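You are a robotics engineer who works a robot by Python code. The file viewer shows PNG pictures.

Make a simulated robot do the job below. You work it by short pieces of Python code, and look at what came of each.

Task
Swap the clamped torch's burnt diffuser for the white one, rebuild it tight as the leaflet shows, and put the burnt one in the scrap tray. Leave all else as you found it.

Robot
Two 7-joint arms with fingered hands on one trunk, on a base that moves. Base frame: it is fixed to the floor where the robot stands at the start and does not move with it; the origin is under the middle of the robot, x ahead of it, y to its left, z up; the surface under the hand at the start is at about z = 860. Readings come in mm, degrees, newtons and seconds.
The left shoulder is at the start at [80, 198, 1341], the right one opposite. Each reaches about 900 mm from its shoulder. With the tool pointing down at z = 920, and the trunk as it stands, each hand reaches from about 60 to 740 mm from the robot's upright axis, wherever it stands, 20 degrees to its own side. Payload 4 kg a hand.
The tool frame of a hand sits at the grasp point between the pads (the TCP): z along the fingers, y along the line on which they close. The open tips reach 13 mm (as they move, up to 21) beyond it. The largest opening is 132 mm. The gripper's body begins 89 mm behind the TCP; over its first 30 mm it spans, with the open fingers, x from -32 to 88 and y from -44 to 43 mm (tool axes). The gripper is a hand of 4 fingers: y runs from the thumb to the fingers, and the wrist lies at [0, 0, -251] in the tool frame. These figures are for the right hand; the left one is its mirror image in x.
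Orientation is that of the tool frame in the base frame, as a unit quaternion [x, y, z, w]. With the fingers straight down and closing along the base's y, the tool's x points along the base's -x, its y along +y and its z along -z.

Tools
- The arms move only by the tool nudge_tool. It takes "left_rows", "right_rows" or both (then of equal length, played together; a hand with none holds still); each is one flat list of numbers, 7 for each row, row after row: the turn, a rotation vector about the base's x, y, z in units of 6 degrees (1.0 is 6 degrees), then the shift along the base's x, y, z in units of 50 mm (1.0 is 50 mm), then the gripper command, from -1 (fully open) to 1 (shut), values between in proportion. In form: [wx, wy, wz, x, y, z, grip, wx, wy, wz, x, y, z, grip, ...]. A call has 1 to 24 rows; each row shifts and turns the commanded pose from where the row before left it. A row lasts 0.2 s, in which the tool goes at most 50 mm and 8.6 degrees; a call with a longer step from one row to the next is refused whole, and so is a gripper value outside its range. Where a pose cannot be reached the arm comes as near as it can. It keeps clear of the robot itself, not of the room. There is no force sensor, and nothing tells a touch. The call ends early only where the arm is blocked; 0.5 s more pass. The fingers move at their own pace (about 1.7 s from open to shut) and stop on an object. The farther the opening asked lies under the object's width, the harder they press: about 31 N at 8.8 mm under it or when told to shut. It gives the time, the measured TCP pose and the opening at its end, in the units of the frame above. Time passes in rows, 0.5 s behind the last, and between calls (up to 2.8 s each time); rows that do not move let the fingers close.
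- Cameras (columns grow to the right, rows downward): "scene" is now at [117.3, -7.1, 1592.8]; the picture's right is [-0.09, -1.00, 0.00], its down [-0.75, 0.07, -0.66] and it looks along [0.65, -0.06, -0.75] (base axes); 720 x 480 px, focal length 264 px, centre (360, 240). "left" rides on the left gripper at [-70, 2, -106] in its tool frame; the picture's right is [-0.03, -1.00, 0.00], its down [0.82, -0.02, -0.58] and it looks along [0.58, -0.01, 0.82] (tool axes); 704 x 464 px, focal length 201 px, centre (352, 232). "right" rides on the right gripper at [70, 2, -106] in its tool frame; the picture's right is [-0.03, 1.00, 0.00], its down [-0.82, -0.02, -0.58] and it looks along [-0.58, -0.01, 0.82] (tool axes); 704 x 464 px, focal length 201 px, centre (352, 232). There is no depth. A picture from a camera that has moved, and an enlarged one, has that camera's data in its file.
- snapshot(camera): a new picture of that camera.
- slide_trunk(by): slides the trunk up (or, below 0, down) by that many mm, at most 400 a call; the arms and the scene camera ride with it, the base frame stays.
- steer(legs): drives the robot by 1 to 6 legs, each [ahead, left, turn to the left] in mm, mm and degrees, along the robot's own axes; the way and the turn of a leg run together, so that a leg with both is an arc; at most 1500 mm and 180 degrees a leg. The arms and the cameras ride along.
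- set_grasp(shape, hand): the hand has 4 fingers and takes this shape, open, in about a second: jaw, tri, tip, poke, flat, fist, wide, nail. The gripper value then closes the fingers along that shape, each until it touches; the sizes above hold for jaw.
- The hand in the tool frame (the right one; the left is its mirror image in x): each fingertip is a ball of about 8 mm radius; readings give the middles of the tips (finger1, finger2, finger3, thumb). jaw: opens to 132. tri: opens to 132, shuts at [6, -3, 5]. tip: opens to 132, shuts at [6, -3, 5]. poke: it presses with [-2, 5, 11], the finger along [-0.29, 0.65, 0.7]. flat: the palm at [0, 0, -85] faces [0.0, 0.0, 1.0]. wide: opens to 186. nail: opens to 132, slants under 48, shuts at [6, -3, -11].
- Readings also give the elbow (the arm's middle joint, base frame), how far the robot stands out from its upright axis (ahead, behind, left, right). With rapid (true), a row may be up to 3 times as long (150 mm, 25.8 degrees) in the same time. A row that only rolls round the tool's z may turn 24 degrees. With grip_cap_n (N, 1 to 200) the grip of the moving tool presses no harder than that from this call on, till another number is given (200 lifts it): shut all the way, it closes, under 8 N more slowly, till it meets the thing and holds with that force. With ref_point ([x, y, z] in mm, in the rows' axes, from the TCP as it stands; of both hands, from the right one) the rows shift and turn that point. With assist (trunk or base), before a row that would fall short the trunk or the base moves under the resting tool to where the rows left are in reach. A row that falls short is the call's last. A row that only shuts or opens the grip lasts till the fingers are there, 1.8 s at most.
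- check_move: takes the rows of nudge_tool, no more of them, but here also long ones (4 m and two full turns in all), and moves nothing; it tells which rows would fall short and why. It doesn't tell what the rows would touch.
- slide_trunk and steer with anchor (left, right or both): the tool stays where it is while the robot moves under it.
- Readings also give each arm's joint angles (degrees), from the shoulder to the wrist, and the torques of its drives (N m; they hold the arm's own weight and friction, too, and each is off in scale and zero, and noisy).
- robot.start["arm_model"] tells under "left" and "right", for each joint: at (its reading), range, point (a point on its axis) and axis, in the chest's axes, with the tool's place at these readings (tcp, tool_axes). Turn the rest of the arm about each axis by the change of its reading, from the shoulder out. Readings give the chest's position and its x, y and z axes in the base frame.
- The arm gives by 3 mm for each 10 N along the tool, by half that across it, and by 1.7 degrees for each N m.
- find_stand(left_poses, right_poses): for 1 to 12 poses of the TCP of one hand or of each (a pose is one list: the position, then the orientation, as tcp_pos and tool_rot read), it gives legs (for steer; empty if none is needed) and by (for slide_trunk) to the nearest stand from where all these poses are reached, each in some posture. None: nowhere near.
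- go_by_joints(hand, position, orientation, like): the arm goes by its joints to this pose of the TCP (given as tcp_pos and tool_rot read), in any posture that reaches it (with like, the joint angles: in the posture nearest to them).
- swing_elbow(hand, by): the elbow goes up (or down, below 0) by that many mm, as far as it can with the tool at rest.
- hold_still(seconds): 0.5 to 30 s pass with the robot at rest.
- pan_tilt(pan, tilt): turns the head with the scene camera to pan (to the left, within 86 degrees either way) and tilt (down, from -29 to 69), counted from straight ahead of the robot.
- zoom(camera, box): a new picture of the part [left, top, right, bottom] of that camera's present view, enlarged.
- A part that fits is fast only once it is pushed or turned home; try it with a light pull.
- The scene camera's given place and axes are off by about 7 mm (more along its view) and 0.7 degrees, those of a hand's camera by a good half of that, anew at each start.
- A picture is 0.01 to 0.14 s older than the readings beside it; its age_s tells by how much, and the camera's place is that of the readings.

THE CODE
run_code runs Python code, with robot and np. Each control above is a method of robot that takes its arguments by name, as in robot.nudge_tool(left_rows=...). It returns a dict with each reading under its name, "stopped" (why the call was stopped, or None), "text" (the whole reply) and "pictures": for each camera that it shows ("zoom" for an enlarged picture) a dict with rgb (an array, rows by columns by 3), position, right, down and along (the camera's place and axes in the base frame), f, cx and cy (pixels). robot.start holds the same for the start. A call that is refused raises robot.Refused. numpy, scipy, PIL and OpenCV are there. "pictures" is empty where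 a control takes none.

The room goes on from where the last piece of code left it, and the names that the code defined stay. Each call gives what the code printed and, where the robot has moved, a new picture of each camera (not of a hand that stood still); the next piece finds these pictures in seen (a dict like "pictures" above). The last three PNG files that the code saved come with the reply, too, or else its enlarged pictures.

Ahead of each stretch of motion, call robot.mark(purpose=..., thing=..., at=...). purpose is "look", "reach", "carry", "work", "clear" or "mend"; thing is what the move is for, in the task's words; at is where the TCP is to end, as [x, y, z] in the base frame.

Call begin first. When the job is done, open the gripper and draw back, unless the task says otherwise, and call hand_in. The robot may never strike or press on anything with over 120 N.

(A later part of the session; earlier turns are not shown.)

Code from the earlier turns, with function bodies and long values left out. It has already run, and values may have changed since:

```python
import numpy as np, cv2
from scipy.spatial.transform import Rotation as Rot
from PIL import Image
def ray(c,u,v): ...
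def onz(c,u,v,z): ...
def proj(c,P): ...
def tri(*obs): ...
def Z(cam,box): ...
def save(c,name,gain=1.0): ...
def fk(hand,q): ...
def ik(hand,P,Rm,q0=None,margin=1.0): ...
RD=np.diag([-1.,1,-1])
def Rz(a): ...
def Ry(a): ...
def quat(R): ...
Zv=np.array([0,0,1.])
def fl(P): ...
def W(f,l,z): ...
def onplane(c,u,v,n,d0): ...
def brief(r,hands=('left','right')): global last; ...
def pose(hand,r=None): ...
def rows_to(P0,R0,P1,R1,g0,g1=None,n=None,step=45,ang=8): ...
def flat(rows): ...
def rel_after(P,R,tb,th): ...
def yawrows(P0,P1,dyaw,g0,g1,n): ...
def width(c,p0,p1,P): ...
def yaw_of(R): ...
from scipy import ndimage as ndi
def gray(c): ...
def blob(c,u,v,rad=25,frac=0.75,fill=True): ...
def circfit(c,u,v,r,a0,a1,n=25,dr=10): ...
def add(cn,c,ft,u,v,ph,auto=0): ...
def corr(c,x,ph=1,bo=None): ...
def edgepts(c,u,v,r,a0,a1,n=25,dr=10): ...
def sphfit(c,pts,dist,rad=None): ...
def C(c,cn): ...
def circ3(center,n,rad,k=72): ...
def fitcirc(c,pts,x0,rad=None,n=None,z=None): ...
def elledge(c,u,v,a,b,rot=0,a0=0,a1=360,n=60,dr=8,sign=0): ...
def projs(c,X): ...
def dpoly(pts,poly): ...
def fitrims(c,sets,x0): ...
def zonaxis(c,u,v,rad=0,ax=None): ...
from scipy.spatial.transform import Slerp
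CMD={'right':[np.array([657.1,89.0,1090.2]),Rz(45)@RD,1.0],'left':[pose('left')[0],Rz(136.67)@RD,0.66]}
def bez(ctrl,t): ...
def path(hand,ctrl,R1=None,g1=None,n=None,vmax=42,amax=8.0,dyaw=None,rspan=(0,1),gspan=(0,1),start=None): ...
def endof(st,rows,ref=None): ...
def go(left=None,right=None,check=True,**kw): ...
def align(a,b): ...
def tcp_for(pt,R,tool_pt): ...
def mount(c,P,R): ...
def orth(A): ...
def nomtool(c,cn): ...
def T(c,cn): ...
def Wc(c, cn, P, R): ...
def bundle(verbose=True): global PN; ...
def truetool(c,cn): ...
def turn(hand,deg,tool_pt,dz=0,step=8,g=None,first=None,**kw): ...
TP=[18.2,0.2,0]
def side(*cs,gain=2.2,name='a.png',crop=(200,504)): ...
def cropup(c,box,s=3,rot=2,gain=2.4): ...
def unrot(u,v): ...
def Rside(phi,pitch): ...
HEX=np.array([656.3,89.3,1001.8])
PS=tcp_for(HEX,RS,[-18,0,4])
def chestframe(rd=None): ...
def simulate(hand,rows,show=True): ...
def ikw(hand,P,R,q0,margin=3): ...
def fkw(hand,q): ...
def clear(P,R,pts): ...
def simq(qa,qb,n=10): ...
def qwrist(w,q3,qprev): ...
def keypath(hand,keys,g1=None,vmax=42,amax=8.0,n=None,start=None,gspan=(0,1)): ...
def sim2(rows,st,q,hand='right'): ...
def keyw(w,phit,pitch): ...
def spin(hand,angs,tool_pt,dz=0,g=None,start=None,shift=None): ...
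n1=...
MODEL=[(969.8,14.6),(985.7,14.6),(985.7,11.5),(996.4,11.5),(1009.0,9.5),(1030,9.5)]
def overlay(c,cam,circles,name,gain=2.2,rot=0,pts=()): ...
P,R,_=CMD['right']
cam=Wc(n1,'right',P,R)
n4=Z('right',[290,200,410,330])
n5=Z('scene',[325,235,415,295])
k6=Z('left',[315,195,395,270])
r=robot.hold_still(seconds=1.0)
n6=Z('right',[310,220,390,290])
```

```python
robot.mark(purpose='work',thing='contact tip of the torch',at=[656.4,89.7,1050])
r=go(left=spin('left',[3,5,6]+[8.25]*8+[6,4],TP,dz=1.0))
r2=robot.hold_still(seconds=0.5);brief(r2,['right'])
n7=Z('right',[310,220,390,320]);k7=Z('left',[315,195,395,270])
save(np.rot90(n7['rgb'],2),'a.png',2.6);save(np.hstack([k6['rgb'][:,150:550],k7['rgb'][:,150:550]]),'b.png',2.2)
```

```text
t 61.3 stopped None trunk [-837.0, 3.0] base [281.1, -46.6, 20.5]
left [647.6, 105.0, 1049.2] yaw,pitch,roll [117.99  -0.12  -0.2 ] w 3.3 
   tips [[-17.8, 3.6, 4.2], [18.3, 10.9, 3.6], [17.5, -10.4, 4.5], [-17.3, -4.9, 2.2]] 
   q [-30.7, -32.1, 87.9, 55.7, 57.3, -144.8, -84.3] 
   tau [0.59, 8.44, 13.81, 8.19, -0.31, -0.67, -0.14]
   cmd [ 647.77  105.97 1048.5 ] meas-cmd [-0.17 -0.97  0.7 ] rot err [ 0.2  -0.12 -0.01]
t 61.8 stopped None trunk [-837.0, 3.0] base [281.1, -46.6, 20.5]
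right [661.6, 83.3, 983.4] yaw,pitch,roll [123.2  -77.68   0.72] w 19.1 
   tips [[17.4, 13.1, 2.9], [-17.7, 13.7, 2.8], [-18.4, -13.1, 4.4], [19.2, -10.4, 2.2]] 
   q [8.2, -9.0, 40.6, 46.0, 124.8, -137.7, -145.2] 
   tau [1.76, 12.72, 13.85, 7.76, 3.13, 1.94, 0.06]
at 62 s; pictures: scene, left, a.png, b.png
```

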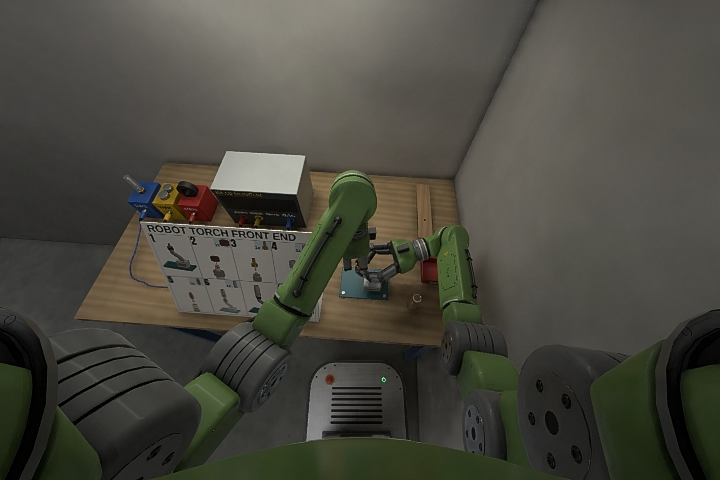

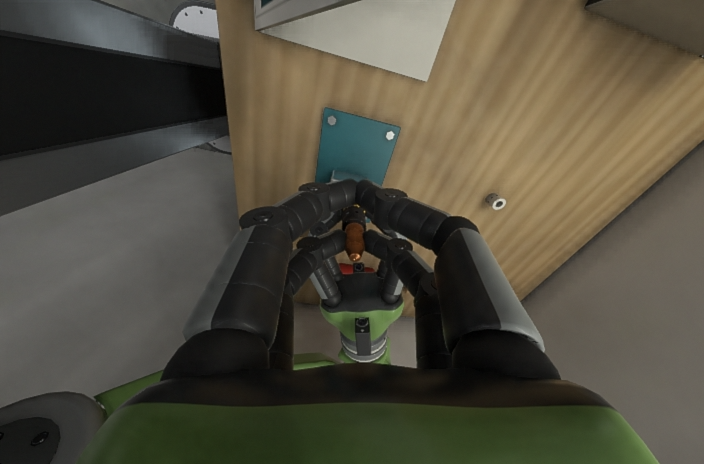

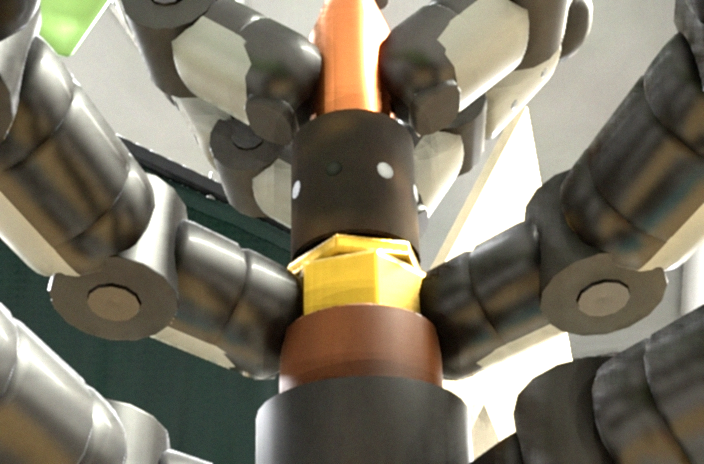

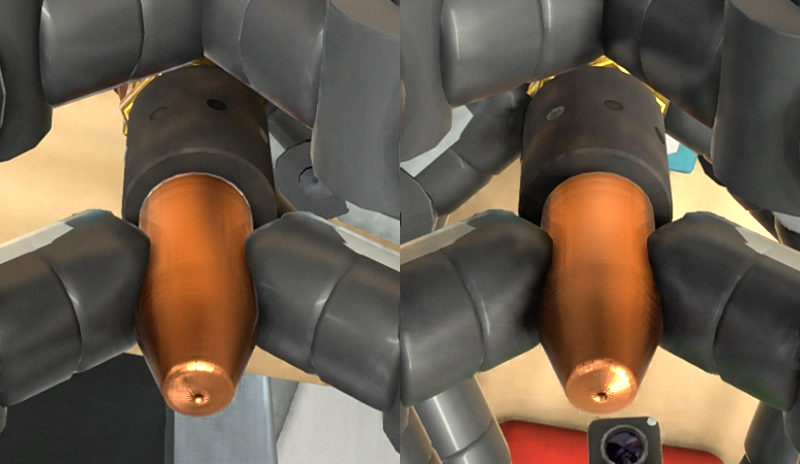

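```python
rows=spin('left',[5]+[8.5]*27+[5.5],TP,dz=1.8)
print(robot.check_move(left_rows=flat(rows[:24]))['text'][:300])
r=go(left=rows[:24])
if r and not r['stopped']: r=go(left=rows[24:])
n8=Z('right',[310,220,390,320]);k8=Z('left',[315,195,395,270])
save(np.rot90(n8['rgb'],2),'a.png',2.6);save(np.hstack([k6['rgb'][:,150:550],k7['rgb'][:,150:550],k8['rgb'][:,150:550]]),'b.png',2.2)
```

```text
every row is in reach
left fingertips at the last pose, as now bent (base frame): [[686.0, 68.0, 1048.0], [663.0, 97.0, 1048.0], [649.0, 81.0, 1047.0], [680.0, 61.0, 1049.0]]
t 67.1 stopped None trunk [-837.0, 3.0] base [281.1, -46.6, 20.5]
left [670.1, 77.5, 1049.7] yaw,pitch,roll [-41.33  -0.01  -0.36] w 3.1 
   tips [[-17.8, 3.6, 4.2], [18.4, 10.3, 5.2], [17.5, -10.4, 4.5], [-17.3, -4.9, 2.2]] 
   q [-33.7, -27.4, 96.1, 38.4, 51.8, -136.5, 113.2] 
   tau [0.5, 12.86, 16.5, 10.1, 0.11, -0.02, 0.0]
   cmd [ 669.64   77.6  1050.  ] meas-cmd [ 0.46 -0.1  -0.3 ] rot err [-0.28  0.23  0.17]
t 68.6 stopped None trunk [-833.0, 7.0] base [281.2, -46.6, 20.5]
left [674.1, 88.5, 1049.8] yaw,pitch,roll [-2.18 -0.46 -0.11] w 3.1 
   tips [[-17.8, 3.6, 4.2], [18.4, 10.3, 5.2], [17.5, -10.4, 4.5], [-17.3, -4.9, 2.2]] 
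   q [-32.2, -27.3, 96.0, 39.2, 51.7, -136.9, 151.2] 
   tau [0.29, 13.02, 16.16, 9.73, -0.16, -0.1, -0.09]
   cmd [ 674.32   88.98 1050.3 ] meas-cmd [-0.22 -0.48 -0.5 ] rot err [-0.12 -0.46 -0.18]
at 69 s; pictures: scene, left, a.png, b.png
```

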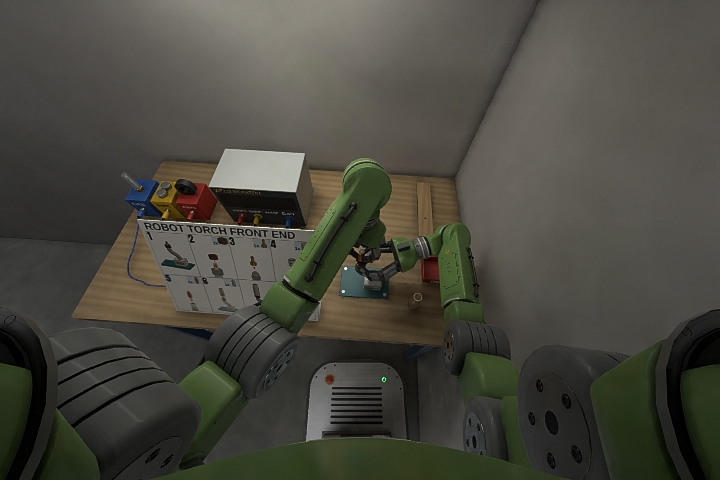

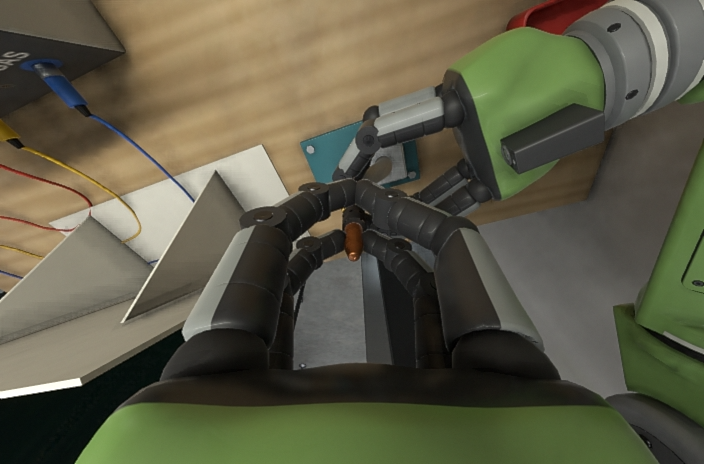

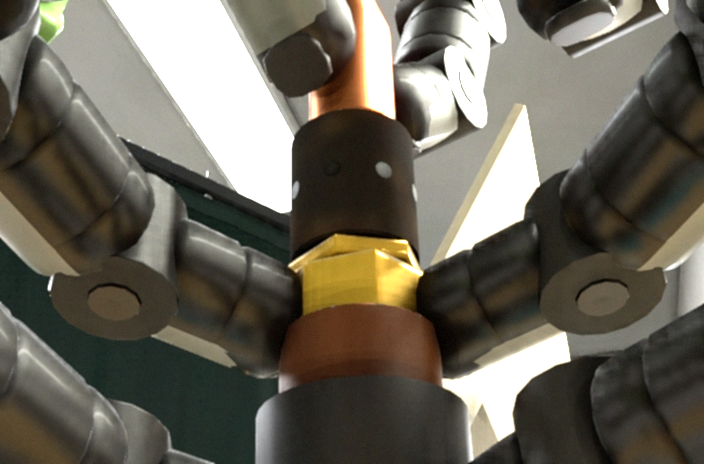

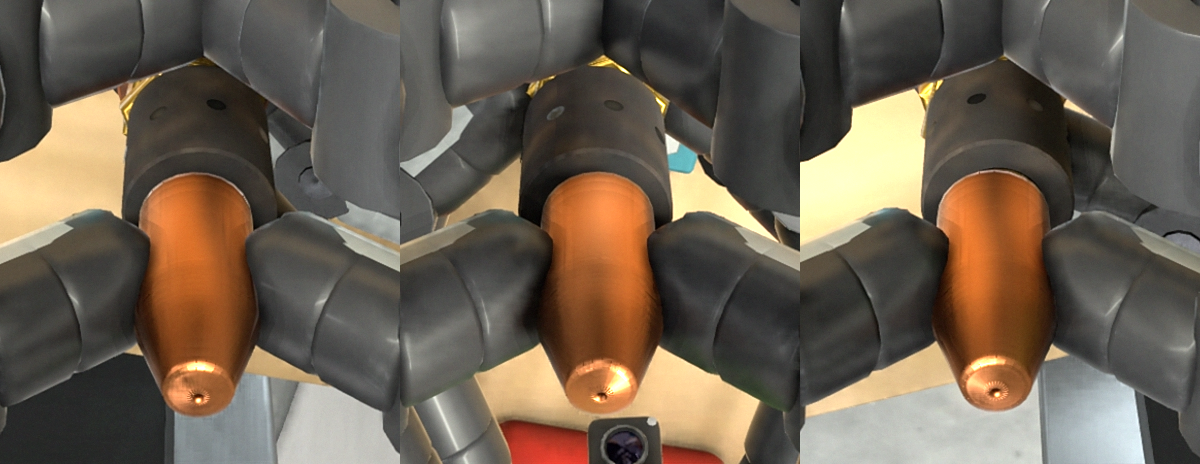

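```python
def ramp(total,step):
    s=np.sign(total);n=int(np.ceil(abs(total)/step+1.0))
    w=np.ones(n);w[0]=w[-1]=0.5
    return list(s*abs(total)*w/w.sum())
def rewind(deg,dz=0,gopen=0.6):
    rows=[[0,0,0,0,0,dz/50,gopen+0.2],[0]*6+[gopen]]+spin('left',ramp(deg,23.5),TP,g=gopen)+[[0]*6+[gopen+0.12],[0]*6+[1.0]]
    return go(left=rows,rapid=True)
def gap(c):
    g=ndi.gaussian_filter(c['rgb'].astype(float),1.0);red=(g[...,0]-g[...,2])[:, 335:355].mean(1)
    return int(np.argmax(np.gradient(red)[120:230])+120)
r=rewind(-315,dz=-1.0)
k9=Z('left',[315,195,395,270])
if r and not r['stopped']:
    r=go(left=spin('left',ramp(325,14.2),TP,dz=2.5),rapid=True)
n9=Z('right',[310,220,390,320]);k10=Z('left',[315,195,395,270])
save(np.rot90(n9['rgb'],2),'a.png',2.6);save(np.hstack([k8['rgb'][:,150:550],k9['rgb'][:,150:550],k10['rgb'][:,150:550]]),'b.png',2.2)
```

```text
t 74.9 stopped None trunk [-829.0, 11.0] base [281.1, -46.6, 20.5]
left [668.2, 102.2, 1052.3] yaw,pitch,roll [43.07  0.    0.  ] w 0.6 
   tips [[-18.0, 6.3, 4.7], [17.8, 11.7, 3.3], [18.8, -13.1, 3.5], [-18.2, -5.4, 5.7]] 
   q [-30.5, -18.4, 71.3, 65.6, 75.2, -165.1, -141.8] 
   tau [1.21, 9.45, 11.71, 7.08, -0.18, -0.26, -0.09]
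   cmd [ 669.59  102.08 1049.3 ] meas-cmd [-1.39  0.12  3.  ] rot err [0.   0.   0.07]
t 80.2 stopped None trunk [-832.0, 8.0] base [281.1, -46.6, 20.5]
left [672.2, 90.4, 1053.3] yaw,pitch,roll [ 8.26 -0.12  0.11] w 1.5 
   tips [[-18.0, 6.3, 4.7], [18.1, 11.5, 2.6], [18.6, -10.9, 3.6], [-17.5, -2.3, 4.1]] 
   q [-31.8, -27.0, 96.5, 38.6, 52.4, -138.2, 162.0] 
   tau [1.26, 13.01, 14.52, 8.94, -0.57, 0.61, -0.02]
   cmd [ 674.19   92.15 1051.8 ] meas-cmd [-1.99 -1.75  1.5 ] rot err [ 0.12 -0.11  0.26]
at 80 s; pictures: scene, left, a.png, b.png
```

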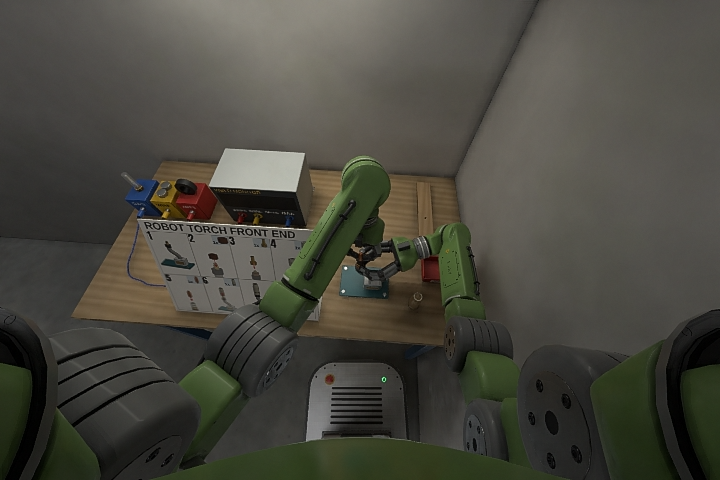

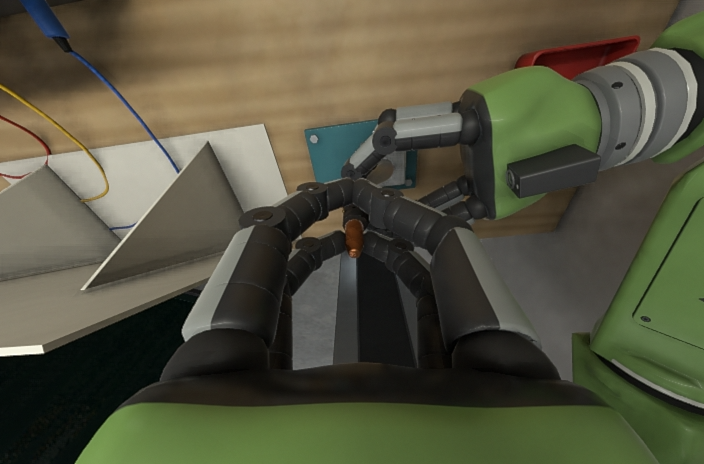

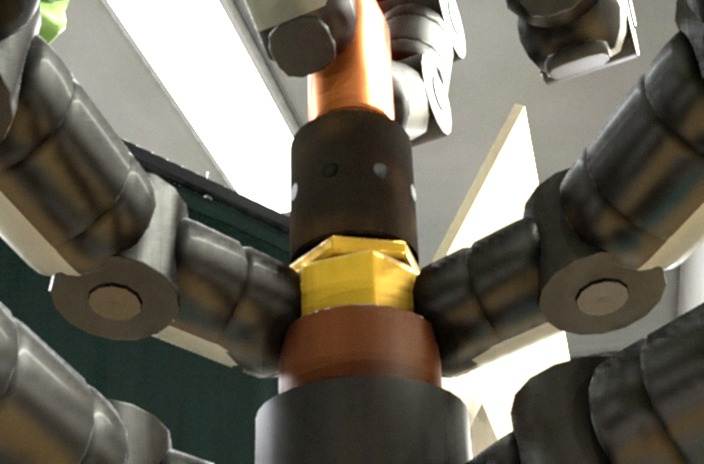

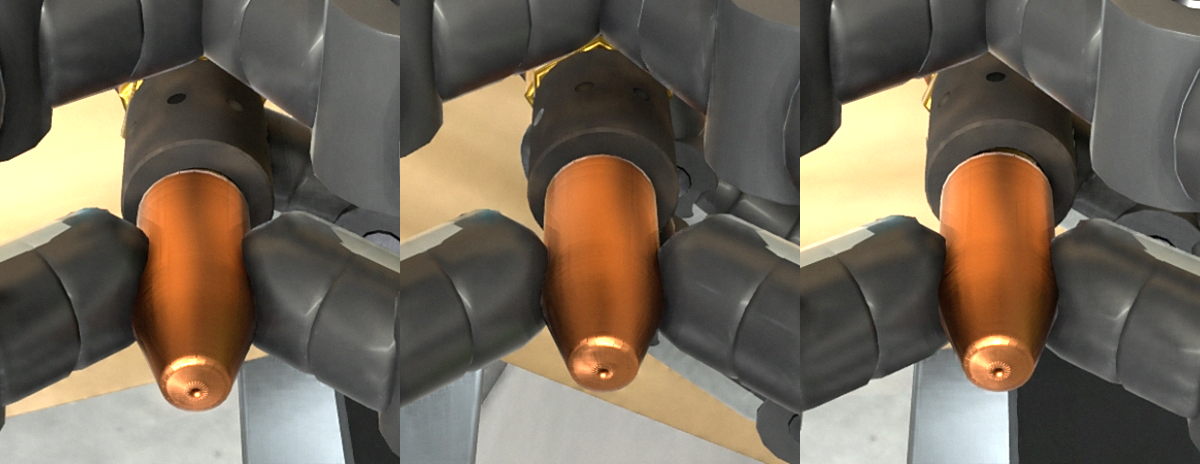

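```python
def subpix(p,k):
    a,b,c=p[k-1],p[k],p[k+1];return k+0.5*(a-c)/(a-2*b+c)+0.5
def tipfeat(c,v0,v1,u=None):
    g=ndi.gaussian_filter(c['rgb'].astype(float),1.0);red=g[...,0]-g[...,2]
    row=red[v0+35];m=np.where(row[250:450]>0.5*np.percentile(row[250:450],85))[0]+250
    lab,n=ndi.label(row>0.45*row[310:380].mean());k=lab[345];xs=np.where(lab==k)[0];uc=xs.mean()+0.5
    p=np.gradient(red[:,int(uc)-6:int(uc)+6].mean(1));k=np.argmax(p[v0-12:v0+12])+v0-12
    return uc,subpix(p,k),len(xs)
def tippos(c,top,bot,L=31.0):
    t=T(c,'left')
    f=lambda z:(onz(t,*top,z)[0]-(onz(t,*bot,z+L)[0]+7))
    from scipy.optimize import brentq
    z=brentq(f,-30,10);return onz(t,*top,z),onz(t,*bot,z+L)+[7,0,0]
for c,top,v0 in [(k6,(348,398),173),(k7,(351,397),173),(k8,(345,393),171),(k9,(353,373),155),(k10,(348,373),153)]:
    uc,vb,w=tipfeat(c,v0,0);print(round(uc,1),round(vb,1),w,tippos(c,top,(uc,vb)))
```

```text
345.5 173.4 105 (array([ 18.55,   0.01, -13.53]), array([18.55,  0.26, 17.47]))
349.0 172.6 100 (array([ 18.48,  -0.29, -13.46]), array([18.48, -0.15, 17.54]))
341.5 171.6 103 (array([ 19.29,   0.28, -12.  ]), array([19.29,  0.7 , 19.  ]))
350.5 155.5 105 (array([ 18.02,  -0.51, -10.36]), array([18.02, -0.35, 20.64]))
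346.0 154.0 104 (array([ 17.38,   0.03, -11.09]), array([17.38,  0.21, 19.91]))
at 80 s; pictures: none, as the robot has not moved
```

```python
r=go(left=[[0,0,0,0,0,1.5/50,1],[0,0,0,0,0,1.5/50,1]])
k11=Z('left',[315,195,395,270]);n10=Z('right',[310,220,390,320])
save(np.rot90(n10['rgb'],2),'a.png',2.6);save(np.hstack([k10['rgb'][:,150:550],k11['rgb'][:,150:550]]),'b.png',2.2)
```

```text
t 81.2 stopped None trunk [-828.0, 12.0] base [281.2, -46.6, 20.5]
left [672.1, 90.5, 1053.7] yaw,pitch,roll [ 8.38 -0.01  0.11] w 1.5 
   tips [[-18.0, 6.3, 4.7], [18.1, 11.5, 2.6], [18.6, -10.9, 3.6], [-17.5, -2.3, 4.1]] 
   q [-31.7, -26.2, 93.7, 42.4, 55.2, -141.8, 164.7] 
   tau [2.07, 14.34, 16.21, 10.55, -0.77, -0.12, -0.05]
   cmd [ 674.19   92.15 1054.8 ] meas-cmd [-2.09 -1.65 -1.1 ] rot err [0.11 0.01 0.38]
at 81 s; pictures: scene, a.png, b.png
```

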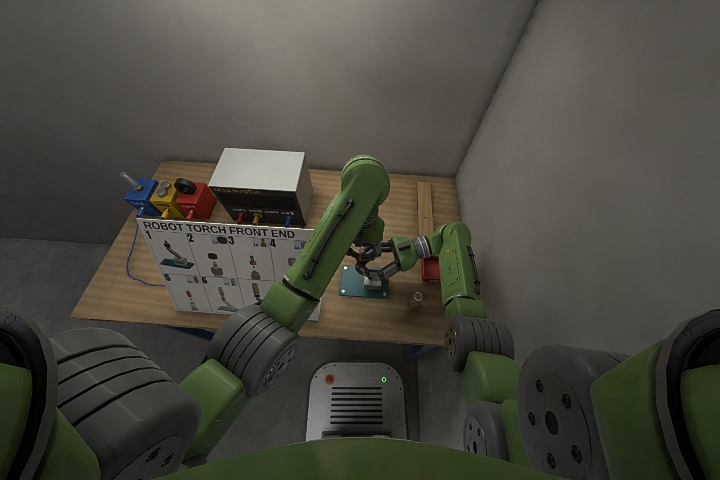

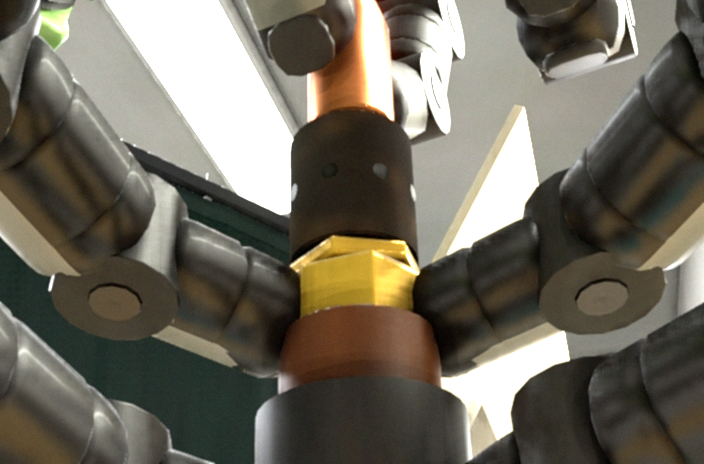

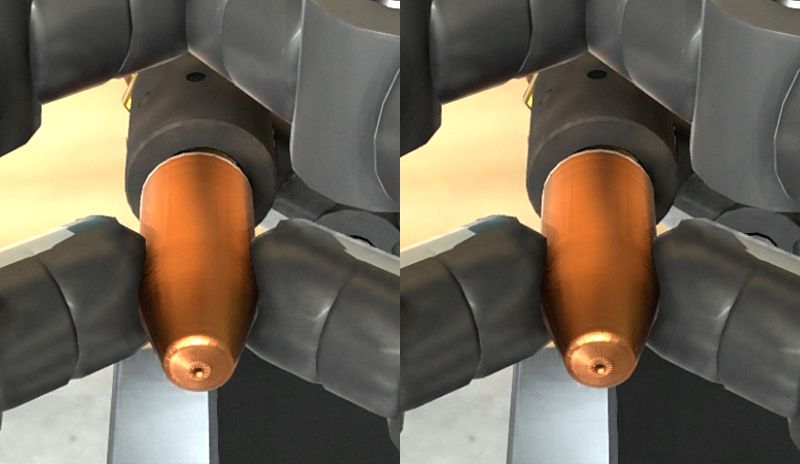

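```python
def rewind_open(deg,z,gopen=0.6):
    dz=z-CMD['left'][0][2]
    pre=[[0,0,0,0,0,-2.0/50,gopen+0.2],[0]*6+[gopen]]
    return go(left=pre+spin('left',ramp(deg,23.5),TP,dz=dz+2.0,g=gopen),rapid=True)
r=rewind_open(-325,1050.0)
k12=Z('left',[315,195,395,270]);save(k12,'b.png',2.2)
```

```text
t 85.5 stopped None trunk [-828.0, 12.0] base [281.1, -46.6, 20.5]
left [670.5, 101.6, 1051.4] yaw,pitch,roll [42.96  0.    0.  ] w 25.6 
   tips [[-18.3, 20.7, 4.7], [18.3, 20.1, 4.8], [18.8, -20.3, 5.8], [-17.8, -20.9, 4.9]] 
   q [-30.4, -22.1, 80.1, 57.2, 65.4, -154.2, -151.8] 
   tau [1.17, 9.07, 11.91, 7.48, -0.11, -0.13, -0.03]
   cmd [ 669.59  102.08 1050.  ] meas-cmd [ 0.91 -0.48  1.4 ] rot err [ 0.    0.   -0.04]
at 86 s; pictures: scene, left, b.png
```

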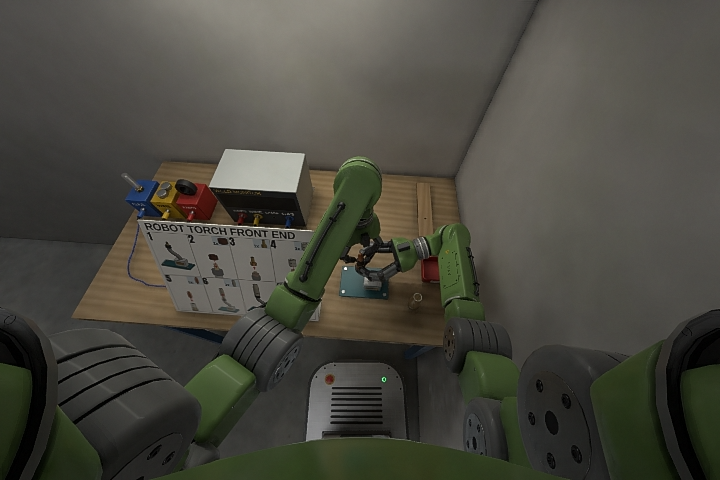

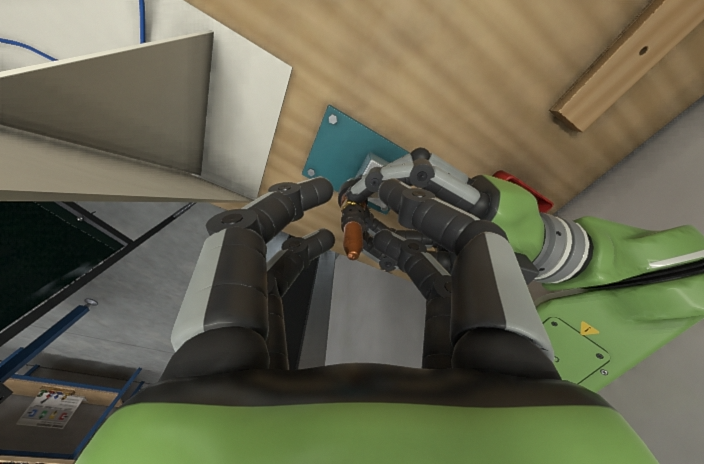

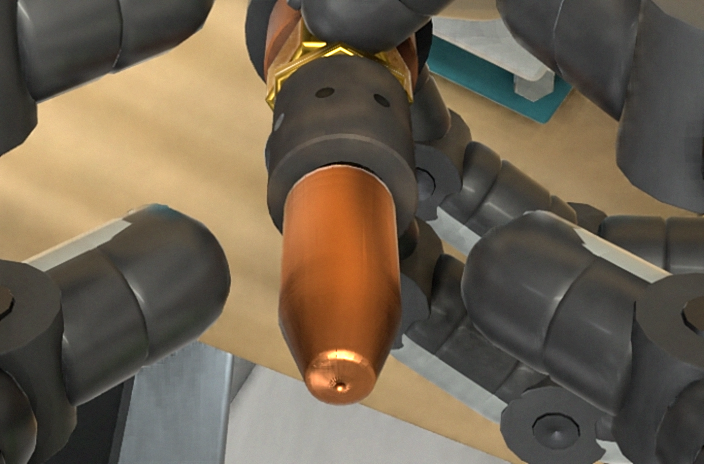

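```python
uc,vb,w=tipfeat(k12,166,0);print(tippos(k12,(340,386),(uc,vb)))
d=CMD['left'][1]@np.array([0.4,0.6,1.2])
r=go(left=[[0,0,0,*(d/50),0.72],[0]*6+[1.0]])
print('axis cmd',CMD['left'][0]+CMD['left'][1]@np.array(TP))
k13=Z('left',[315,195,395,270])
r=go(left=spin('left',ramp(320,14.2),TP,dz=3.8),rapid=True)
n11=Z('right',[310,220,390,320]);k14=Z('left',[315,195,395,270])
save(np.rot90(n11['rgb'],2),'a.png',2.6);save(np.hstack([k13['rgb'][:,150:550],k14['rgb'][:,150:550]]),'b.png',2.2)
```

```text
(array([ 18.34,   0.81, -12.01]), array([18.34,  0.96, 18.99]))
t 87.2 stopped None trunk [-828.0, 12.0] base [281.1, -46.6, 20.5]
left [669.7, 101.2, 1050.2] yaw,pitch,roll [43.28  0.    0.  ] w 2.6 
   tips [[-17.9, 4.2, 4.3], [17.8, 11.5, 5.1], [18.8, -11.2, 4.9], [-17.4, -4.2, 3.1]] 
   q [-30.4, -22.3, 79.7, 57.7, 65.1, -153.9, -151.8] 
   tau [1.14, 9.74, 12.28, 8.3, -0.49, -0.4, -0.14]
   cmd [ 668.88  102.24 1048.8 ] meas-cmd [ 0.82 -1.04  1.4 ] rot err [0.   0.   0.28]
axis cmd [ 655.44   89.98 1048.8 ]
t 92.5 stopped None trunk [-828.0, 12.0] base [281.1, -46.6, 20.5]
left [673.5, 90.8, 1052.6] yaw,pitch,roll [ 3.21 -0.33 -0.35] w 2.2 
   tips [[-17.6, 4.3, 3.7], [17.8, 11.5, 5.1], [18.8, -11.2, 4.9], [-17.4, -4.2, 3.1]] 
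   q [-31.9, -27.1, 96.0, 40.2, 53.6, -139.3, 157.9] 
   tau [-0.17, 12.19, 15.61, 9.31, 0.05, -0.47, -0.02]
   cmd [ 673.62   90.73 1052.6 ] meas-cmd [-0.12  0.07 -0.  ] rot err [-0.33 -0.35  0.21]
at 93 s; pictures: scene, left, a.png, b.png
```

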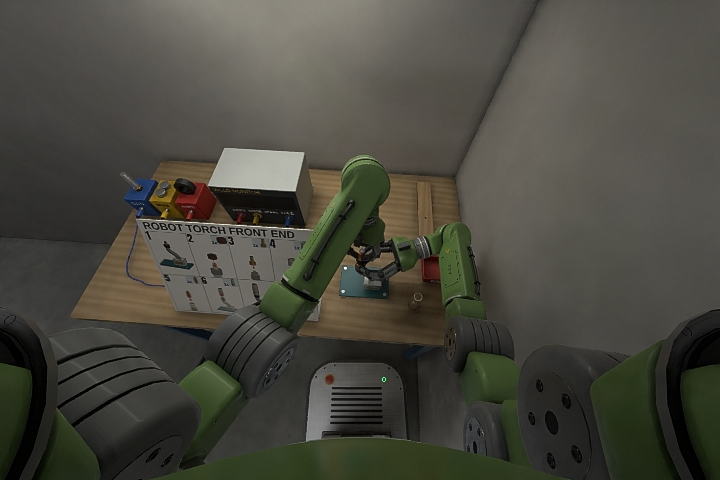

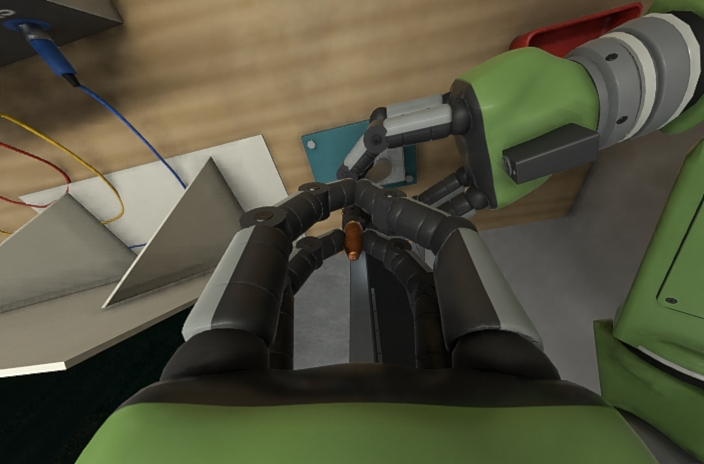

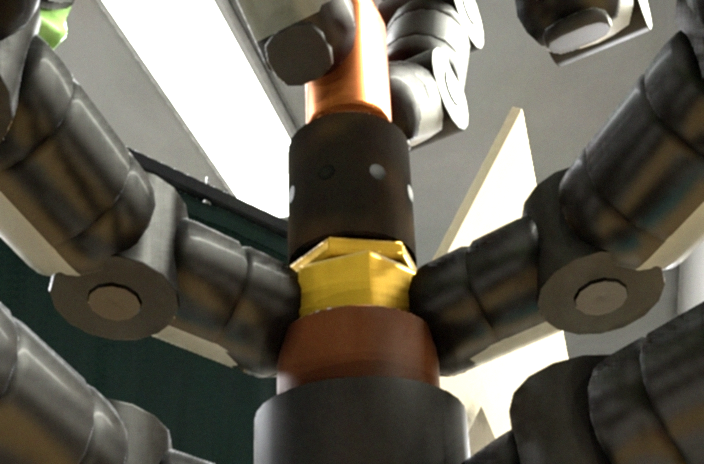

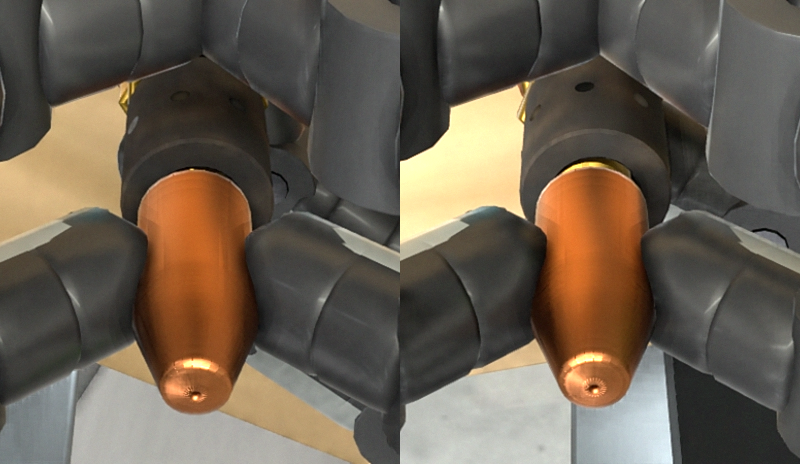

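```python
r=go(left=[[0,0,0,0,0,2.0/50,1]])
k15=Z('left',[315,195,395,270]);n12=Z('right',[310,220,390,320])
save(np.rot90(n12['rgb'],2),'a.png',2.6);save(np.hstack([k14['rgb'][:,150:550],k15['rgb'][:,150:550]]),'b.png',2.2)
```

```text
t 93.5 stopped None trunk [-828.0, 12.0] base [281.2, -46.6, 20.5]
left [673.3, 90.9, 1053.1] yaw,pitch,roll [ 3.44 -0.45 -0.13] w 2.3 
   tips [[-17.6, 4.3, 3.7], [17.8, 11.5, 5.1], [18.8, -11.2, 4.9], [-17.4, -4.2, 3.1]] 
   q [-32.0, -26.5, 93.0, 44.2, 55.6, -142.2, 160.4] 
   tau [-0.16, 12.93, 16.83, 10.5, 0.3, -0.74, -0.02]
   cmd [ 673.62   90.73 1054.6 ] meas-cmd [-0.32  0.17 -1.5 ] rot err [-0.1  -0.46  0.44]
at 94 s; pictures: scene, a.png, b.png
```

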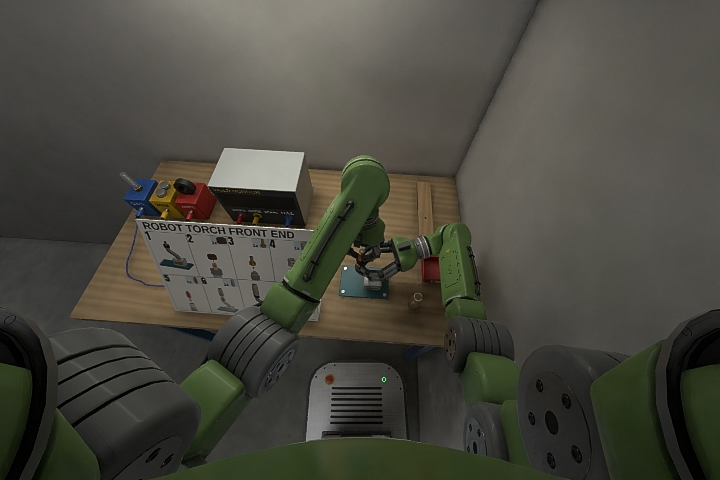

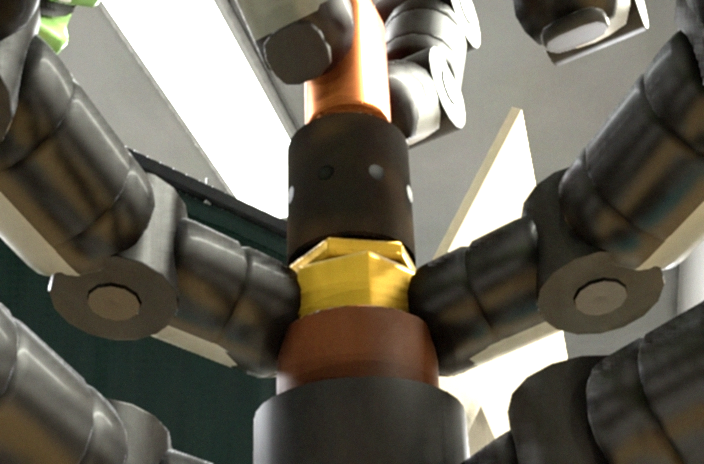

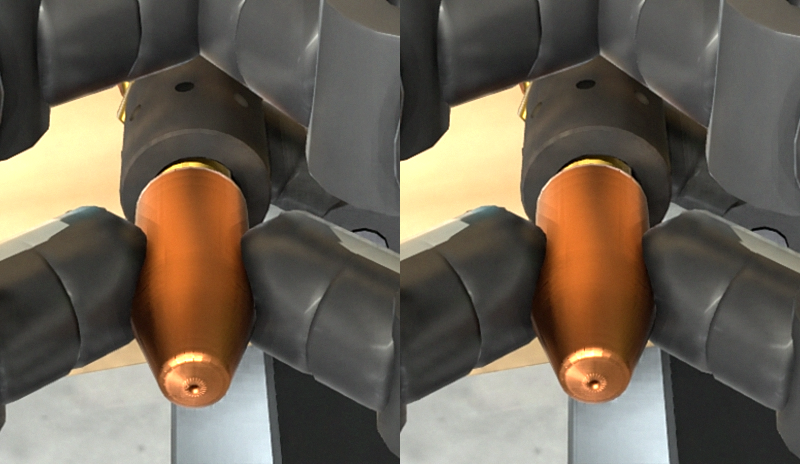

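```python
r=rewind_open(-320,1050.0)
r=go(left=[[0,0,0,0.2/50,0.3/50,0,0.72],[0]*6+[1.0]])
k16=Z('left',[315,195,395,270])
r=go(left=spin('left',ramp(320,14.2),TP,dz=4.5),rapid=True)
n13=Z('right',[310,220,390,320]);k17=Z('left',[315,195,395,270])
save(np.rot90(n13['rgb'],2),'a.png',2.6);save(np.hstack([k16['rgb'][:,150:550],k17['rgb'][:,150:550]]),'b.png',2.2)
```

```text
t 97.8 stopped None trunk [-828.0, 12.0] base [281.1, -46.6, 20.5]
left [670.7, 100.0, 1054.5] yaw,pitch,roll [42.56 -0.28 -0.23] w 27.6 
   tips [[-18.2, 20.9, 4.3], [17.4, 22.1, 4.8], [17.9, -21.0, 5.1], [-18.0, -21.8, 5.6]] 
   q [-30.6, -21.5, 78.3, 59.4, 67.0, -156.1, -150.3] 
   tau [0.58, 8.88, 11.72, 7.44, -0.2, -0.11, -0.06]
   cmd [ 668.88  102.24 1050.  ] meas-cmd [ 1.82 -2.24  4.5 ] rot err [ 0.02 -0.36 -0.44]
t 103.9 stopped None trunk [-828.0, 12.0] base [281.2, -46.6, 20.5]
left [669.9, 102.4, 1052.7] yaw,pitch,roll [42.96 -0.32 -0.13] w 15.2 
   tips [[-18.3, 3.0, -0.8], [18.4, 11.0, 3.5], [18.2, -10.5, 3.1], [-17.9, -6.5, 0.9]] 
   q [-30.4, -21.6, 78.3, 59.5, 66.9, -156.1, -150.3] 
   tau [0.56, 10.04, 12.21, 7.54, -0.12, -0.21, -0.07]
   cmd [ 669.08  102.54 1050.  ] meas-cmd [ 0.82 -0.14  2.7 ] rot err [ 0.13 -0.32 -0.04]
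t 110.4 stopped None trunk [-828.0, 12.0] base [281.2, -46.6, 20.5]
left [674.7, 90.1, 1058.3] yaw,pitch,roll [ 3.09  0.01 -0.23] w 15.2 
   tips [[-18.3, 3.0, -0.8], [18.4, 11.0, 3.5], [18.2, -10.5, 3.1], [-17.9, -6.5, 0.9]] 
   q [-31.7, -26.1, 96.5, 39.4, 55.0, -141.2, 159.0] 
   tau [0.94, 9.62, 12.07, 7.41, -0.04, -0.24, -0.11]
   cmd [ 673.82   91.03 1054.5 ] meas-cmd [ 0.88 -0.93  3.8 ] rot err [-0.23 -0.01  0.09]
at 112 s; pictures: scene, left, a.png, b.png
```

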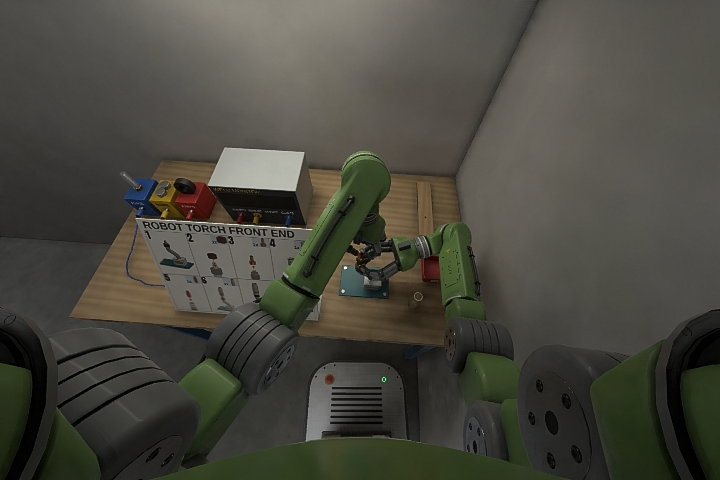

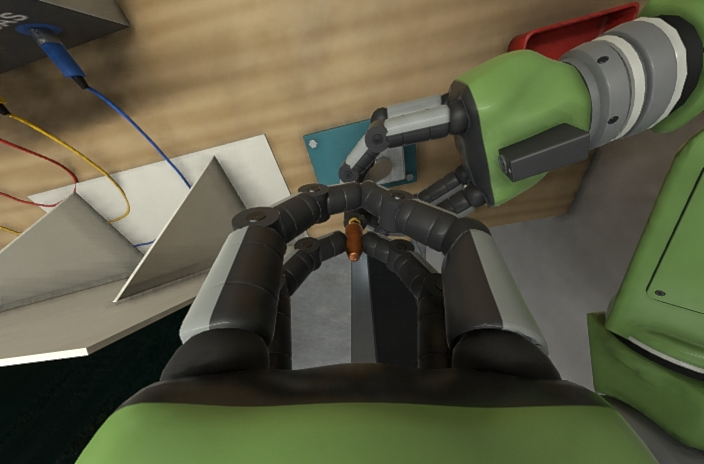

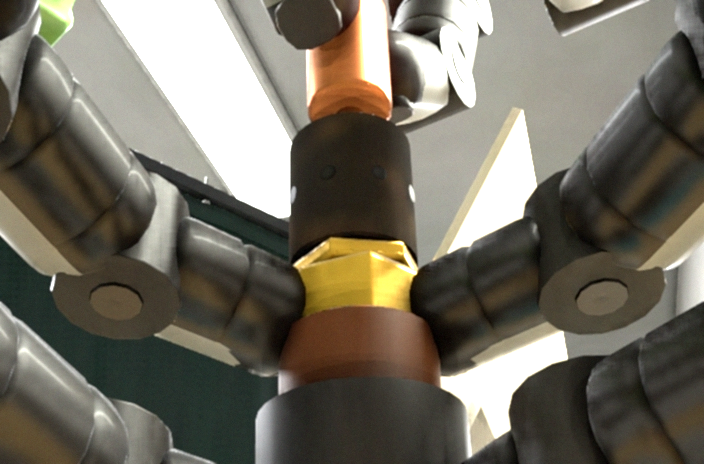

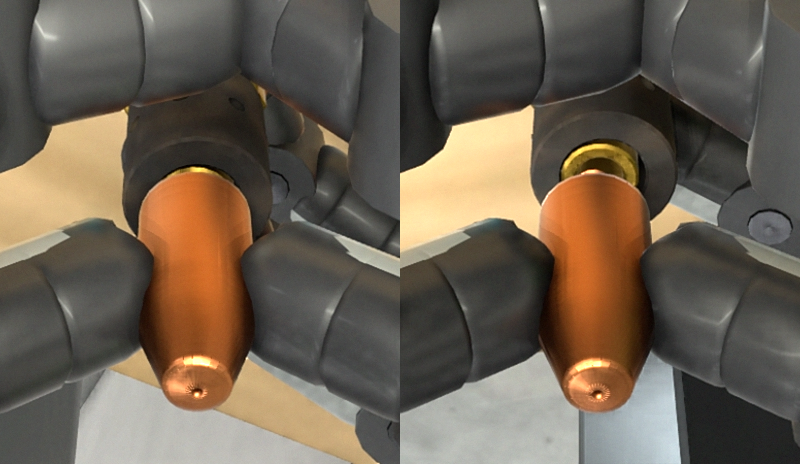

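```python
REF_TIP=dict(cmd=[CMD['left'][0].copy(),CMD['left'][1].copy()],meas=pose('left'),pic=k17)
sc_ref=Z('scene',[325,235,415,295])
robot.mark(purpose='carry',thing='contact tip of the torch',at=[float(x) for x in W(585,70,1062)])
r=go(left=[[0,0,0,0,0,d/50,1] for d in (3,5,4)])
n14=Z('right',[300,255,400,335]);k18=Z('left',[315,195,395,270])
save(np.rot90(n14['rgb'],2),'a.png',2.2);save(k18,'b.png',2.2);save(sc_ref,'c.png',2.0)
```

```text
t 115.6 stopped None trunk [-828.0, 12.0] base [281.1, -46.6, 20.5]
left [675.7, 90.3, 1068.4] yaw,pitch,roll [ 2.86 -0.11 -0.12] w 15.2 
   tips [[-18.3, 3.0, -0.8], [18.4, 11.0, 3.5], [18.2, -10.5, 3.1], [-17.9, -6.5, 0.9]] 
   q [-31.8, -25.3, 96.4, 40.2, 57.7, -144.7, 161.5] 
   tau [0.78, 9.5, 12.45, 7.35, -0.1, -0.2, -0.02]
   cmd [ 673.82   91.03 1066.5 ] meas-cmd [ 1.88 -0.73  1.9 ] rot err [-0.11 -0.12 -0.14]
at 117 s; pictures: scene, left, a.png, b.png, c.png
```

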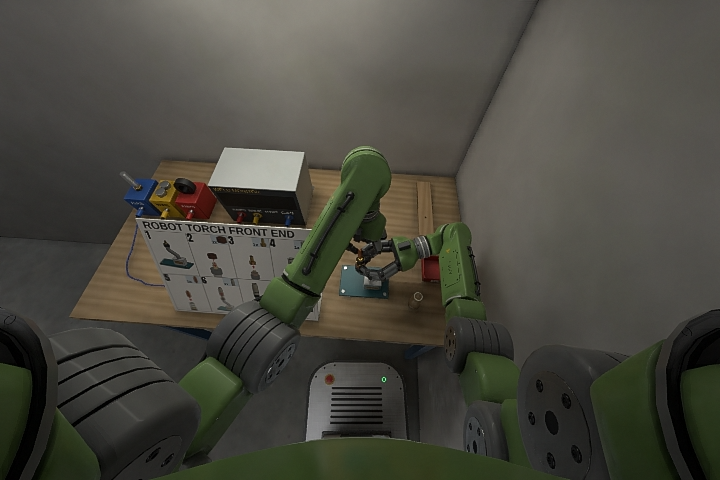

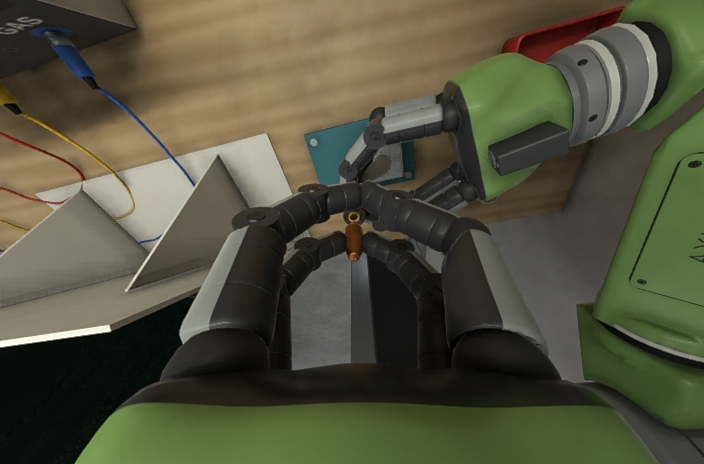

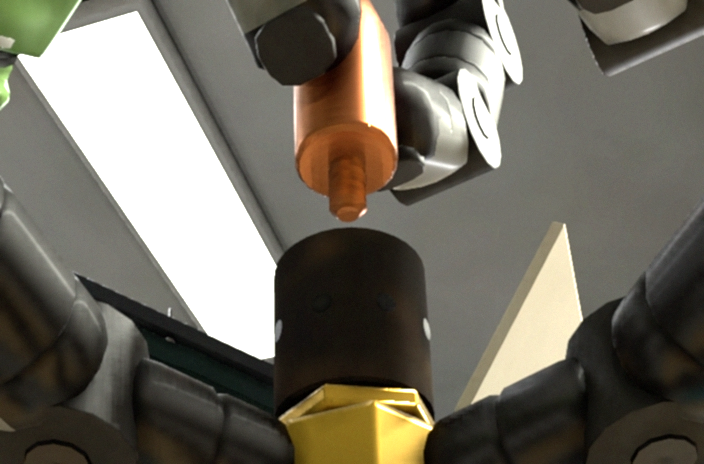

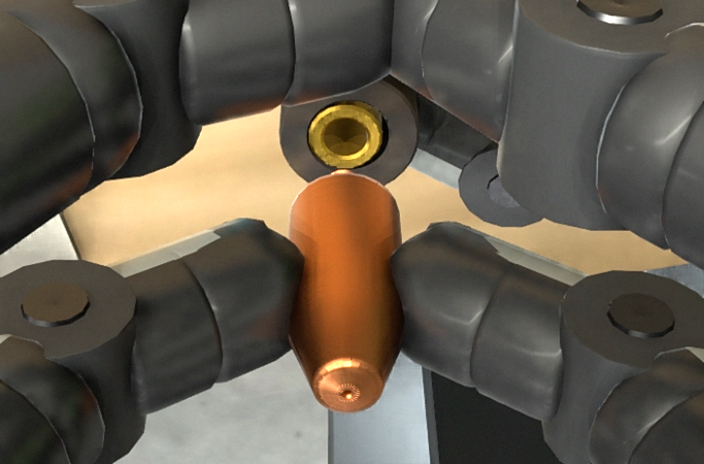

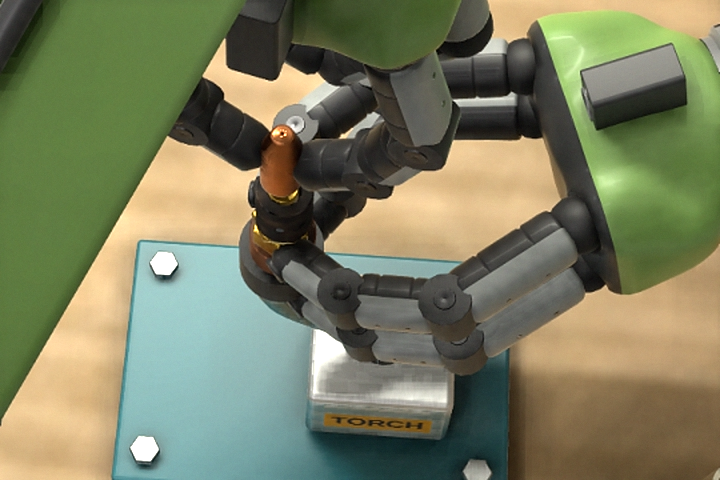

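```python
PLW=W(585,70,1062)
lr=path('left',[W(585,-90,1068),PLW],n=8)
rr=[[0]*6+[1.0]]*3+[[0]*6+[g] for g in (0.8,0.6,0.45,0.3,0.3)]
r=go(left=lr,right=rr)
AXR=np.array([656.3,89.3,0])
RT=Rz(106)@RD
FP=np.array([-18,0,4.5])
def pk(pt,R): return (tcp_for(pt,R,FP),R)
sl=Slerp([0,1],Rot.from_matrix(np.array([CMD['right'][1],RT])))
keys=[pk(AXR+[0,0,1010],sl(0.25).as_matrix()),pk(AXR+[0,0,1018],sl(0.6).as_matrix()),pk(AXR+[0,0,1020.3],RT)]
rr=keypath('right',keys,g1=0.48,gspan=(0.6,1))
cp,cA=chestframe();sim2(rr,CMD['right'],np.array(last['right_joint angles']))
robot.mark(purpose='reach',thing='burnt diffuser',at=[float(x) for x in keys[-1][0]])
r=go(right=rr)
if r:
    o1=Z('right',[310,195,390,275]);save(np.rot90(o1['rgb'],2),'a.png',2.4)
    o2=Z('scene',[325,235,400,290]);save(o2,'b.png',2.0)
```

```text
t 122.0 stopped None trunk [-832.0, 8.0] base [281.1, -46.6, 20.5]
left [544.1, 227.7, 1064.4] yaw,pitch,roll [ 2.86 -0.22 -0.23] w 15.2 
   tips [[-18.3, 3.0, -0.8], [18.4, 11.0, 3.5], [18.2, -10.5, 3.1], [-17.9, -6.5, 0.9]] 
   q [-7.5, -60.5, 93.6, 82.6, 66.9, -155.7, 146.4] 
   tau [0.7, 2.92, 10.64, 7.21, -0.07, -0.27, -0.05]
right [661.2, 83.2, 984.8] yaw,pitch,roll [123.5  -77.9    0.42] w 45.4 
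   tips [[17.7, 30.9, 4.5], [-18.1, 31.5, 5.5], [-17.0, -31.0, 5.6], [18.0, -31.6, 5.0]] 
   q [8.3, -13.2, 53.1, 35.3, 123.5, -136.6, -148.4] 
   tau [0.7, 9.1, 10.7, 5.57, 1.1, 0.25, 0.11]
   cmd [ 543.44  227.59 1062.  ] meas-cmd [0.66 0.11 2.4 ] rot err [-0.22 -0.24 -0.14]
   cmd [660.58  82.95 985.42] meas-cmd [ 0.62  0.25 -0.62] rot err [-0.13  0.02 -0.09]
0 tcp [ 658. -102.  987.] wrist [ 732. -334. 1050.] q [   8.  -15.   55.   37.  121. -136. -147.] 0.0 wall 40 torch 34 nozzle 64 zmin 924
1 tcp [ 658. -104.  991.] wrist [ 726. -329. 1081.] q [   7.  -20.   59.   43.  115. -133. -144.] 0.0 wall 45 torch 34 nozzle 61 zmin 940
2 tcp [ 658. -106.  995.] wrist [ 718. -319. 1115.] q [   6.  -25.   64.   50.  108. -131. -139.] 0.0 wall 55 torch 36 nozzle 60 zmin 959
3 tcp [ 658. -108. 1000.] wrist [ 710. -304. 1148.] q [   4.  -29.   67.   55.  101. -130. -135.] 0.0 wall 58 torch 37 nozzle 66 zmin 967
4 tcp [ 658. -110. 1004.] wrist [ 702. -286. 1178.] q [   1.  -32.   70.   60.   94. -129. -130.] 0.0 wall 54 torch 37 nozzle 79 zmin 973
5 tcp [ 658. -111. 1009.] wrist [ 693. -264. 1205.] q [  -3.  -34.   73.   64.   86. -130. -124.] 0.0 wall 47 torch 37 nozzle 95 zmin 979
6 tcp [ 658. -112. 1013.] wrist [ 685. -239. 1228.] q [  -7.  -35.   75.   66.   80. -131. -118.] 0.0 wall 39 torch 21 nozzle 112 zmin 985
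7 tcp [ 657. -112. 1016.] wrist [ 677. -210. 1247.] q [ -12.  -36.   78.   67.   73. -132. -112.] 0.0 wall 31 torch 4 nozzle 124 zmin 991
8 tcp [ 657. -112. 1019.] wrist [ 670. -180. 1261.] q [ -18.  -36.   80.   66.   67. -135. -105.] 0.0 wall 23 torch 7 nozzle 124 zmin 997
9 tcp [ 656. -112. 1022.] wrist [ 663. -148. 1271.] q [ -23.  -34.   82.   63.   61. -139.  -98.] 0.0 wall 16 torch 33 nozzle 126 zmin 1004
10 tcp [ 656. -112. 1024.] wrist [ 658. -122. 1275.] q [ -27.  -33.   84.   60.   58. -142.  -93.] 0.0 wall 12 torch 36 nozzle 128 zmin 1009
11 tcp [ 656. -112. 1025.] wrist [ 656. -112. 1276.] q [ -28.  -32.   84.   58.   56. -143.  -91.] 0.0 wall 11 torch 36 nozzle 128 zmin 1011
t 125.3 stopped None trunk [-832.0, 8.0] base [281.2, -46.6, 20.5]
right [661.1, 72.6, 1024.1] yaw,pitch,roll [105.85   0.09  -0.07] w 35.4 
   tips [[17.9, 25.4, 4.7], [-18.0, 25.1, 4.8], [-18.4, -25.2, 5.3], [17.6, -25.1, 5.2]] 
   q [-28.5, -32.8, 85.1, 58.0, 55.8, -142.7, -90.9] 
   tau [0.4, 6.61, 12.73, 6.3, 0.08, -0.3, 0.12]
   cmd [ 661.26   72.   1024.8 ] meas-cmd [-0.16  0.6  -0.7 ] rot err [-0.07 -0.09 -0.15]
at 127 s; pictures: scene, right, left, a.png, b.png
```

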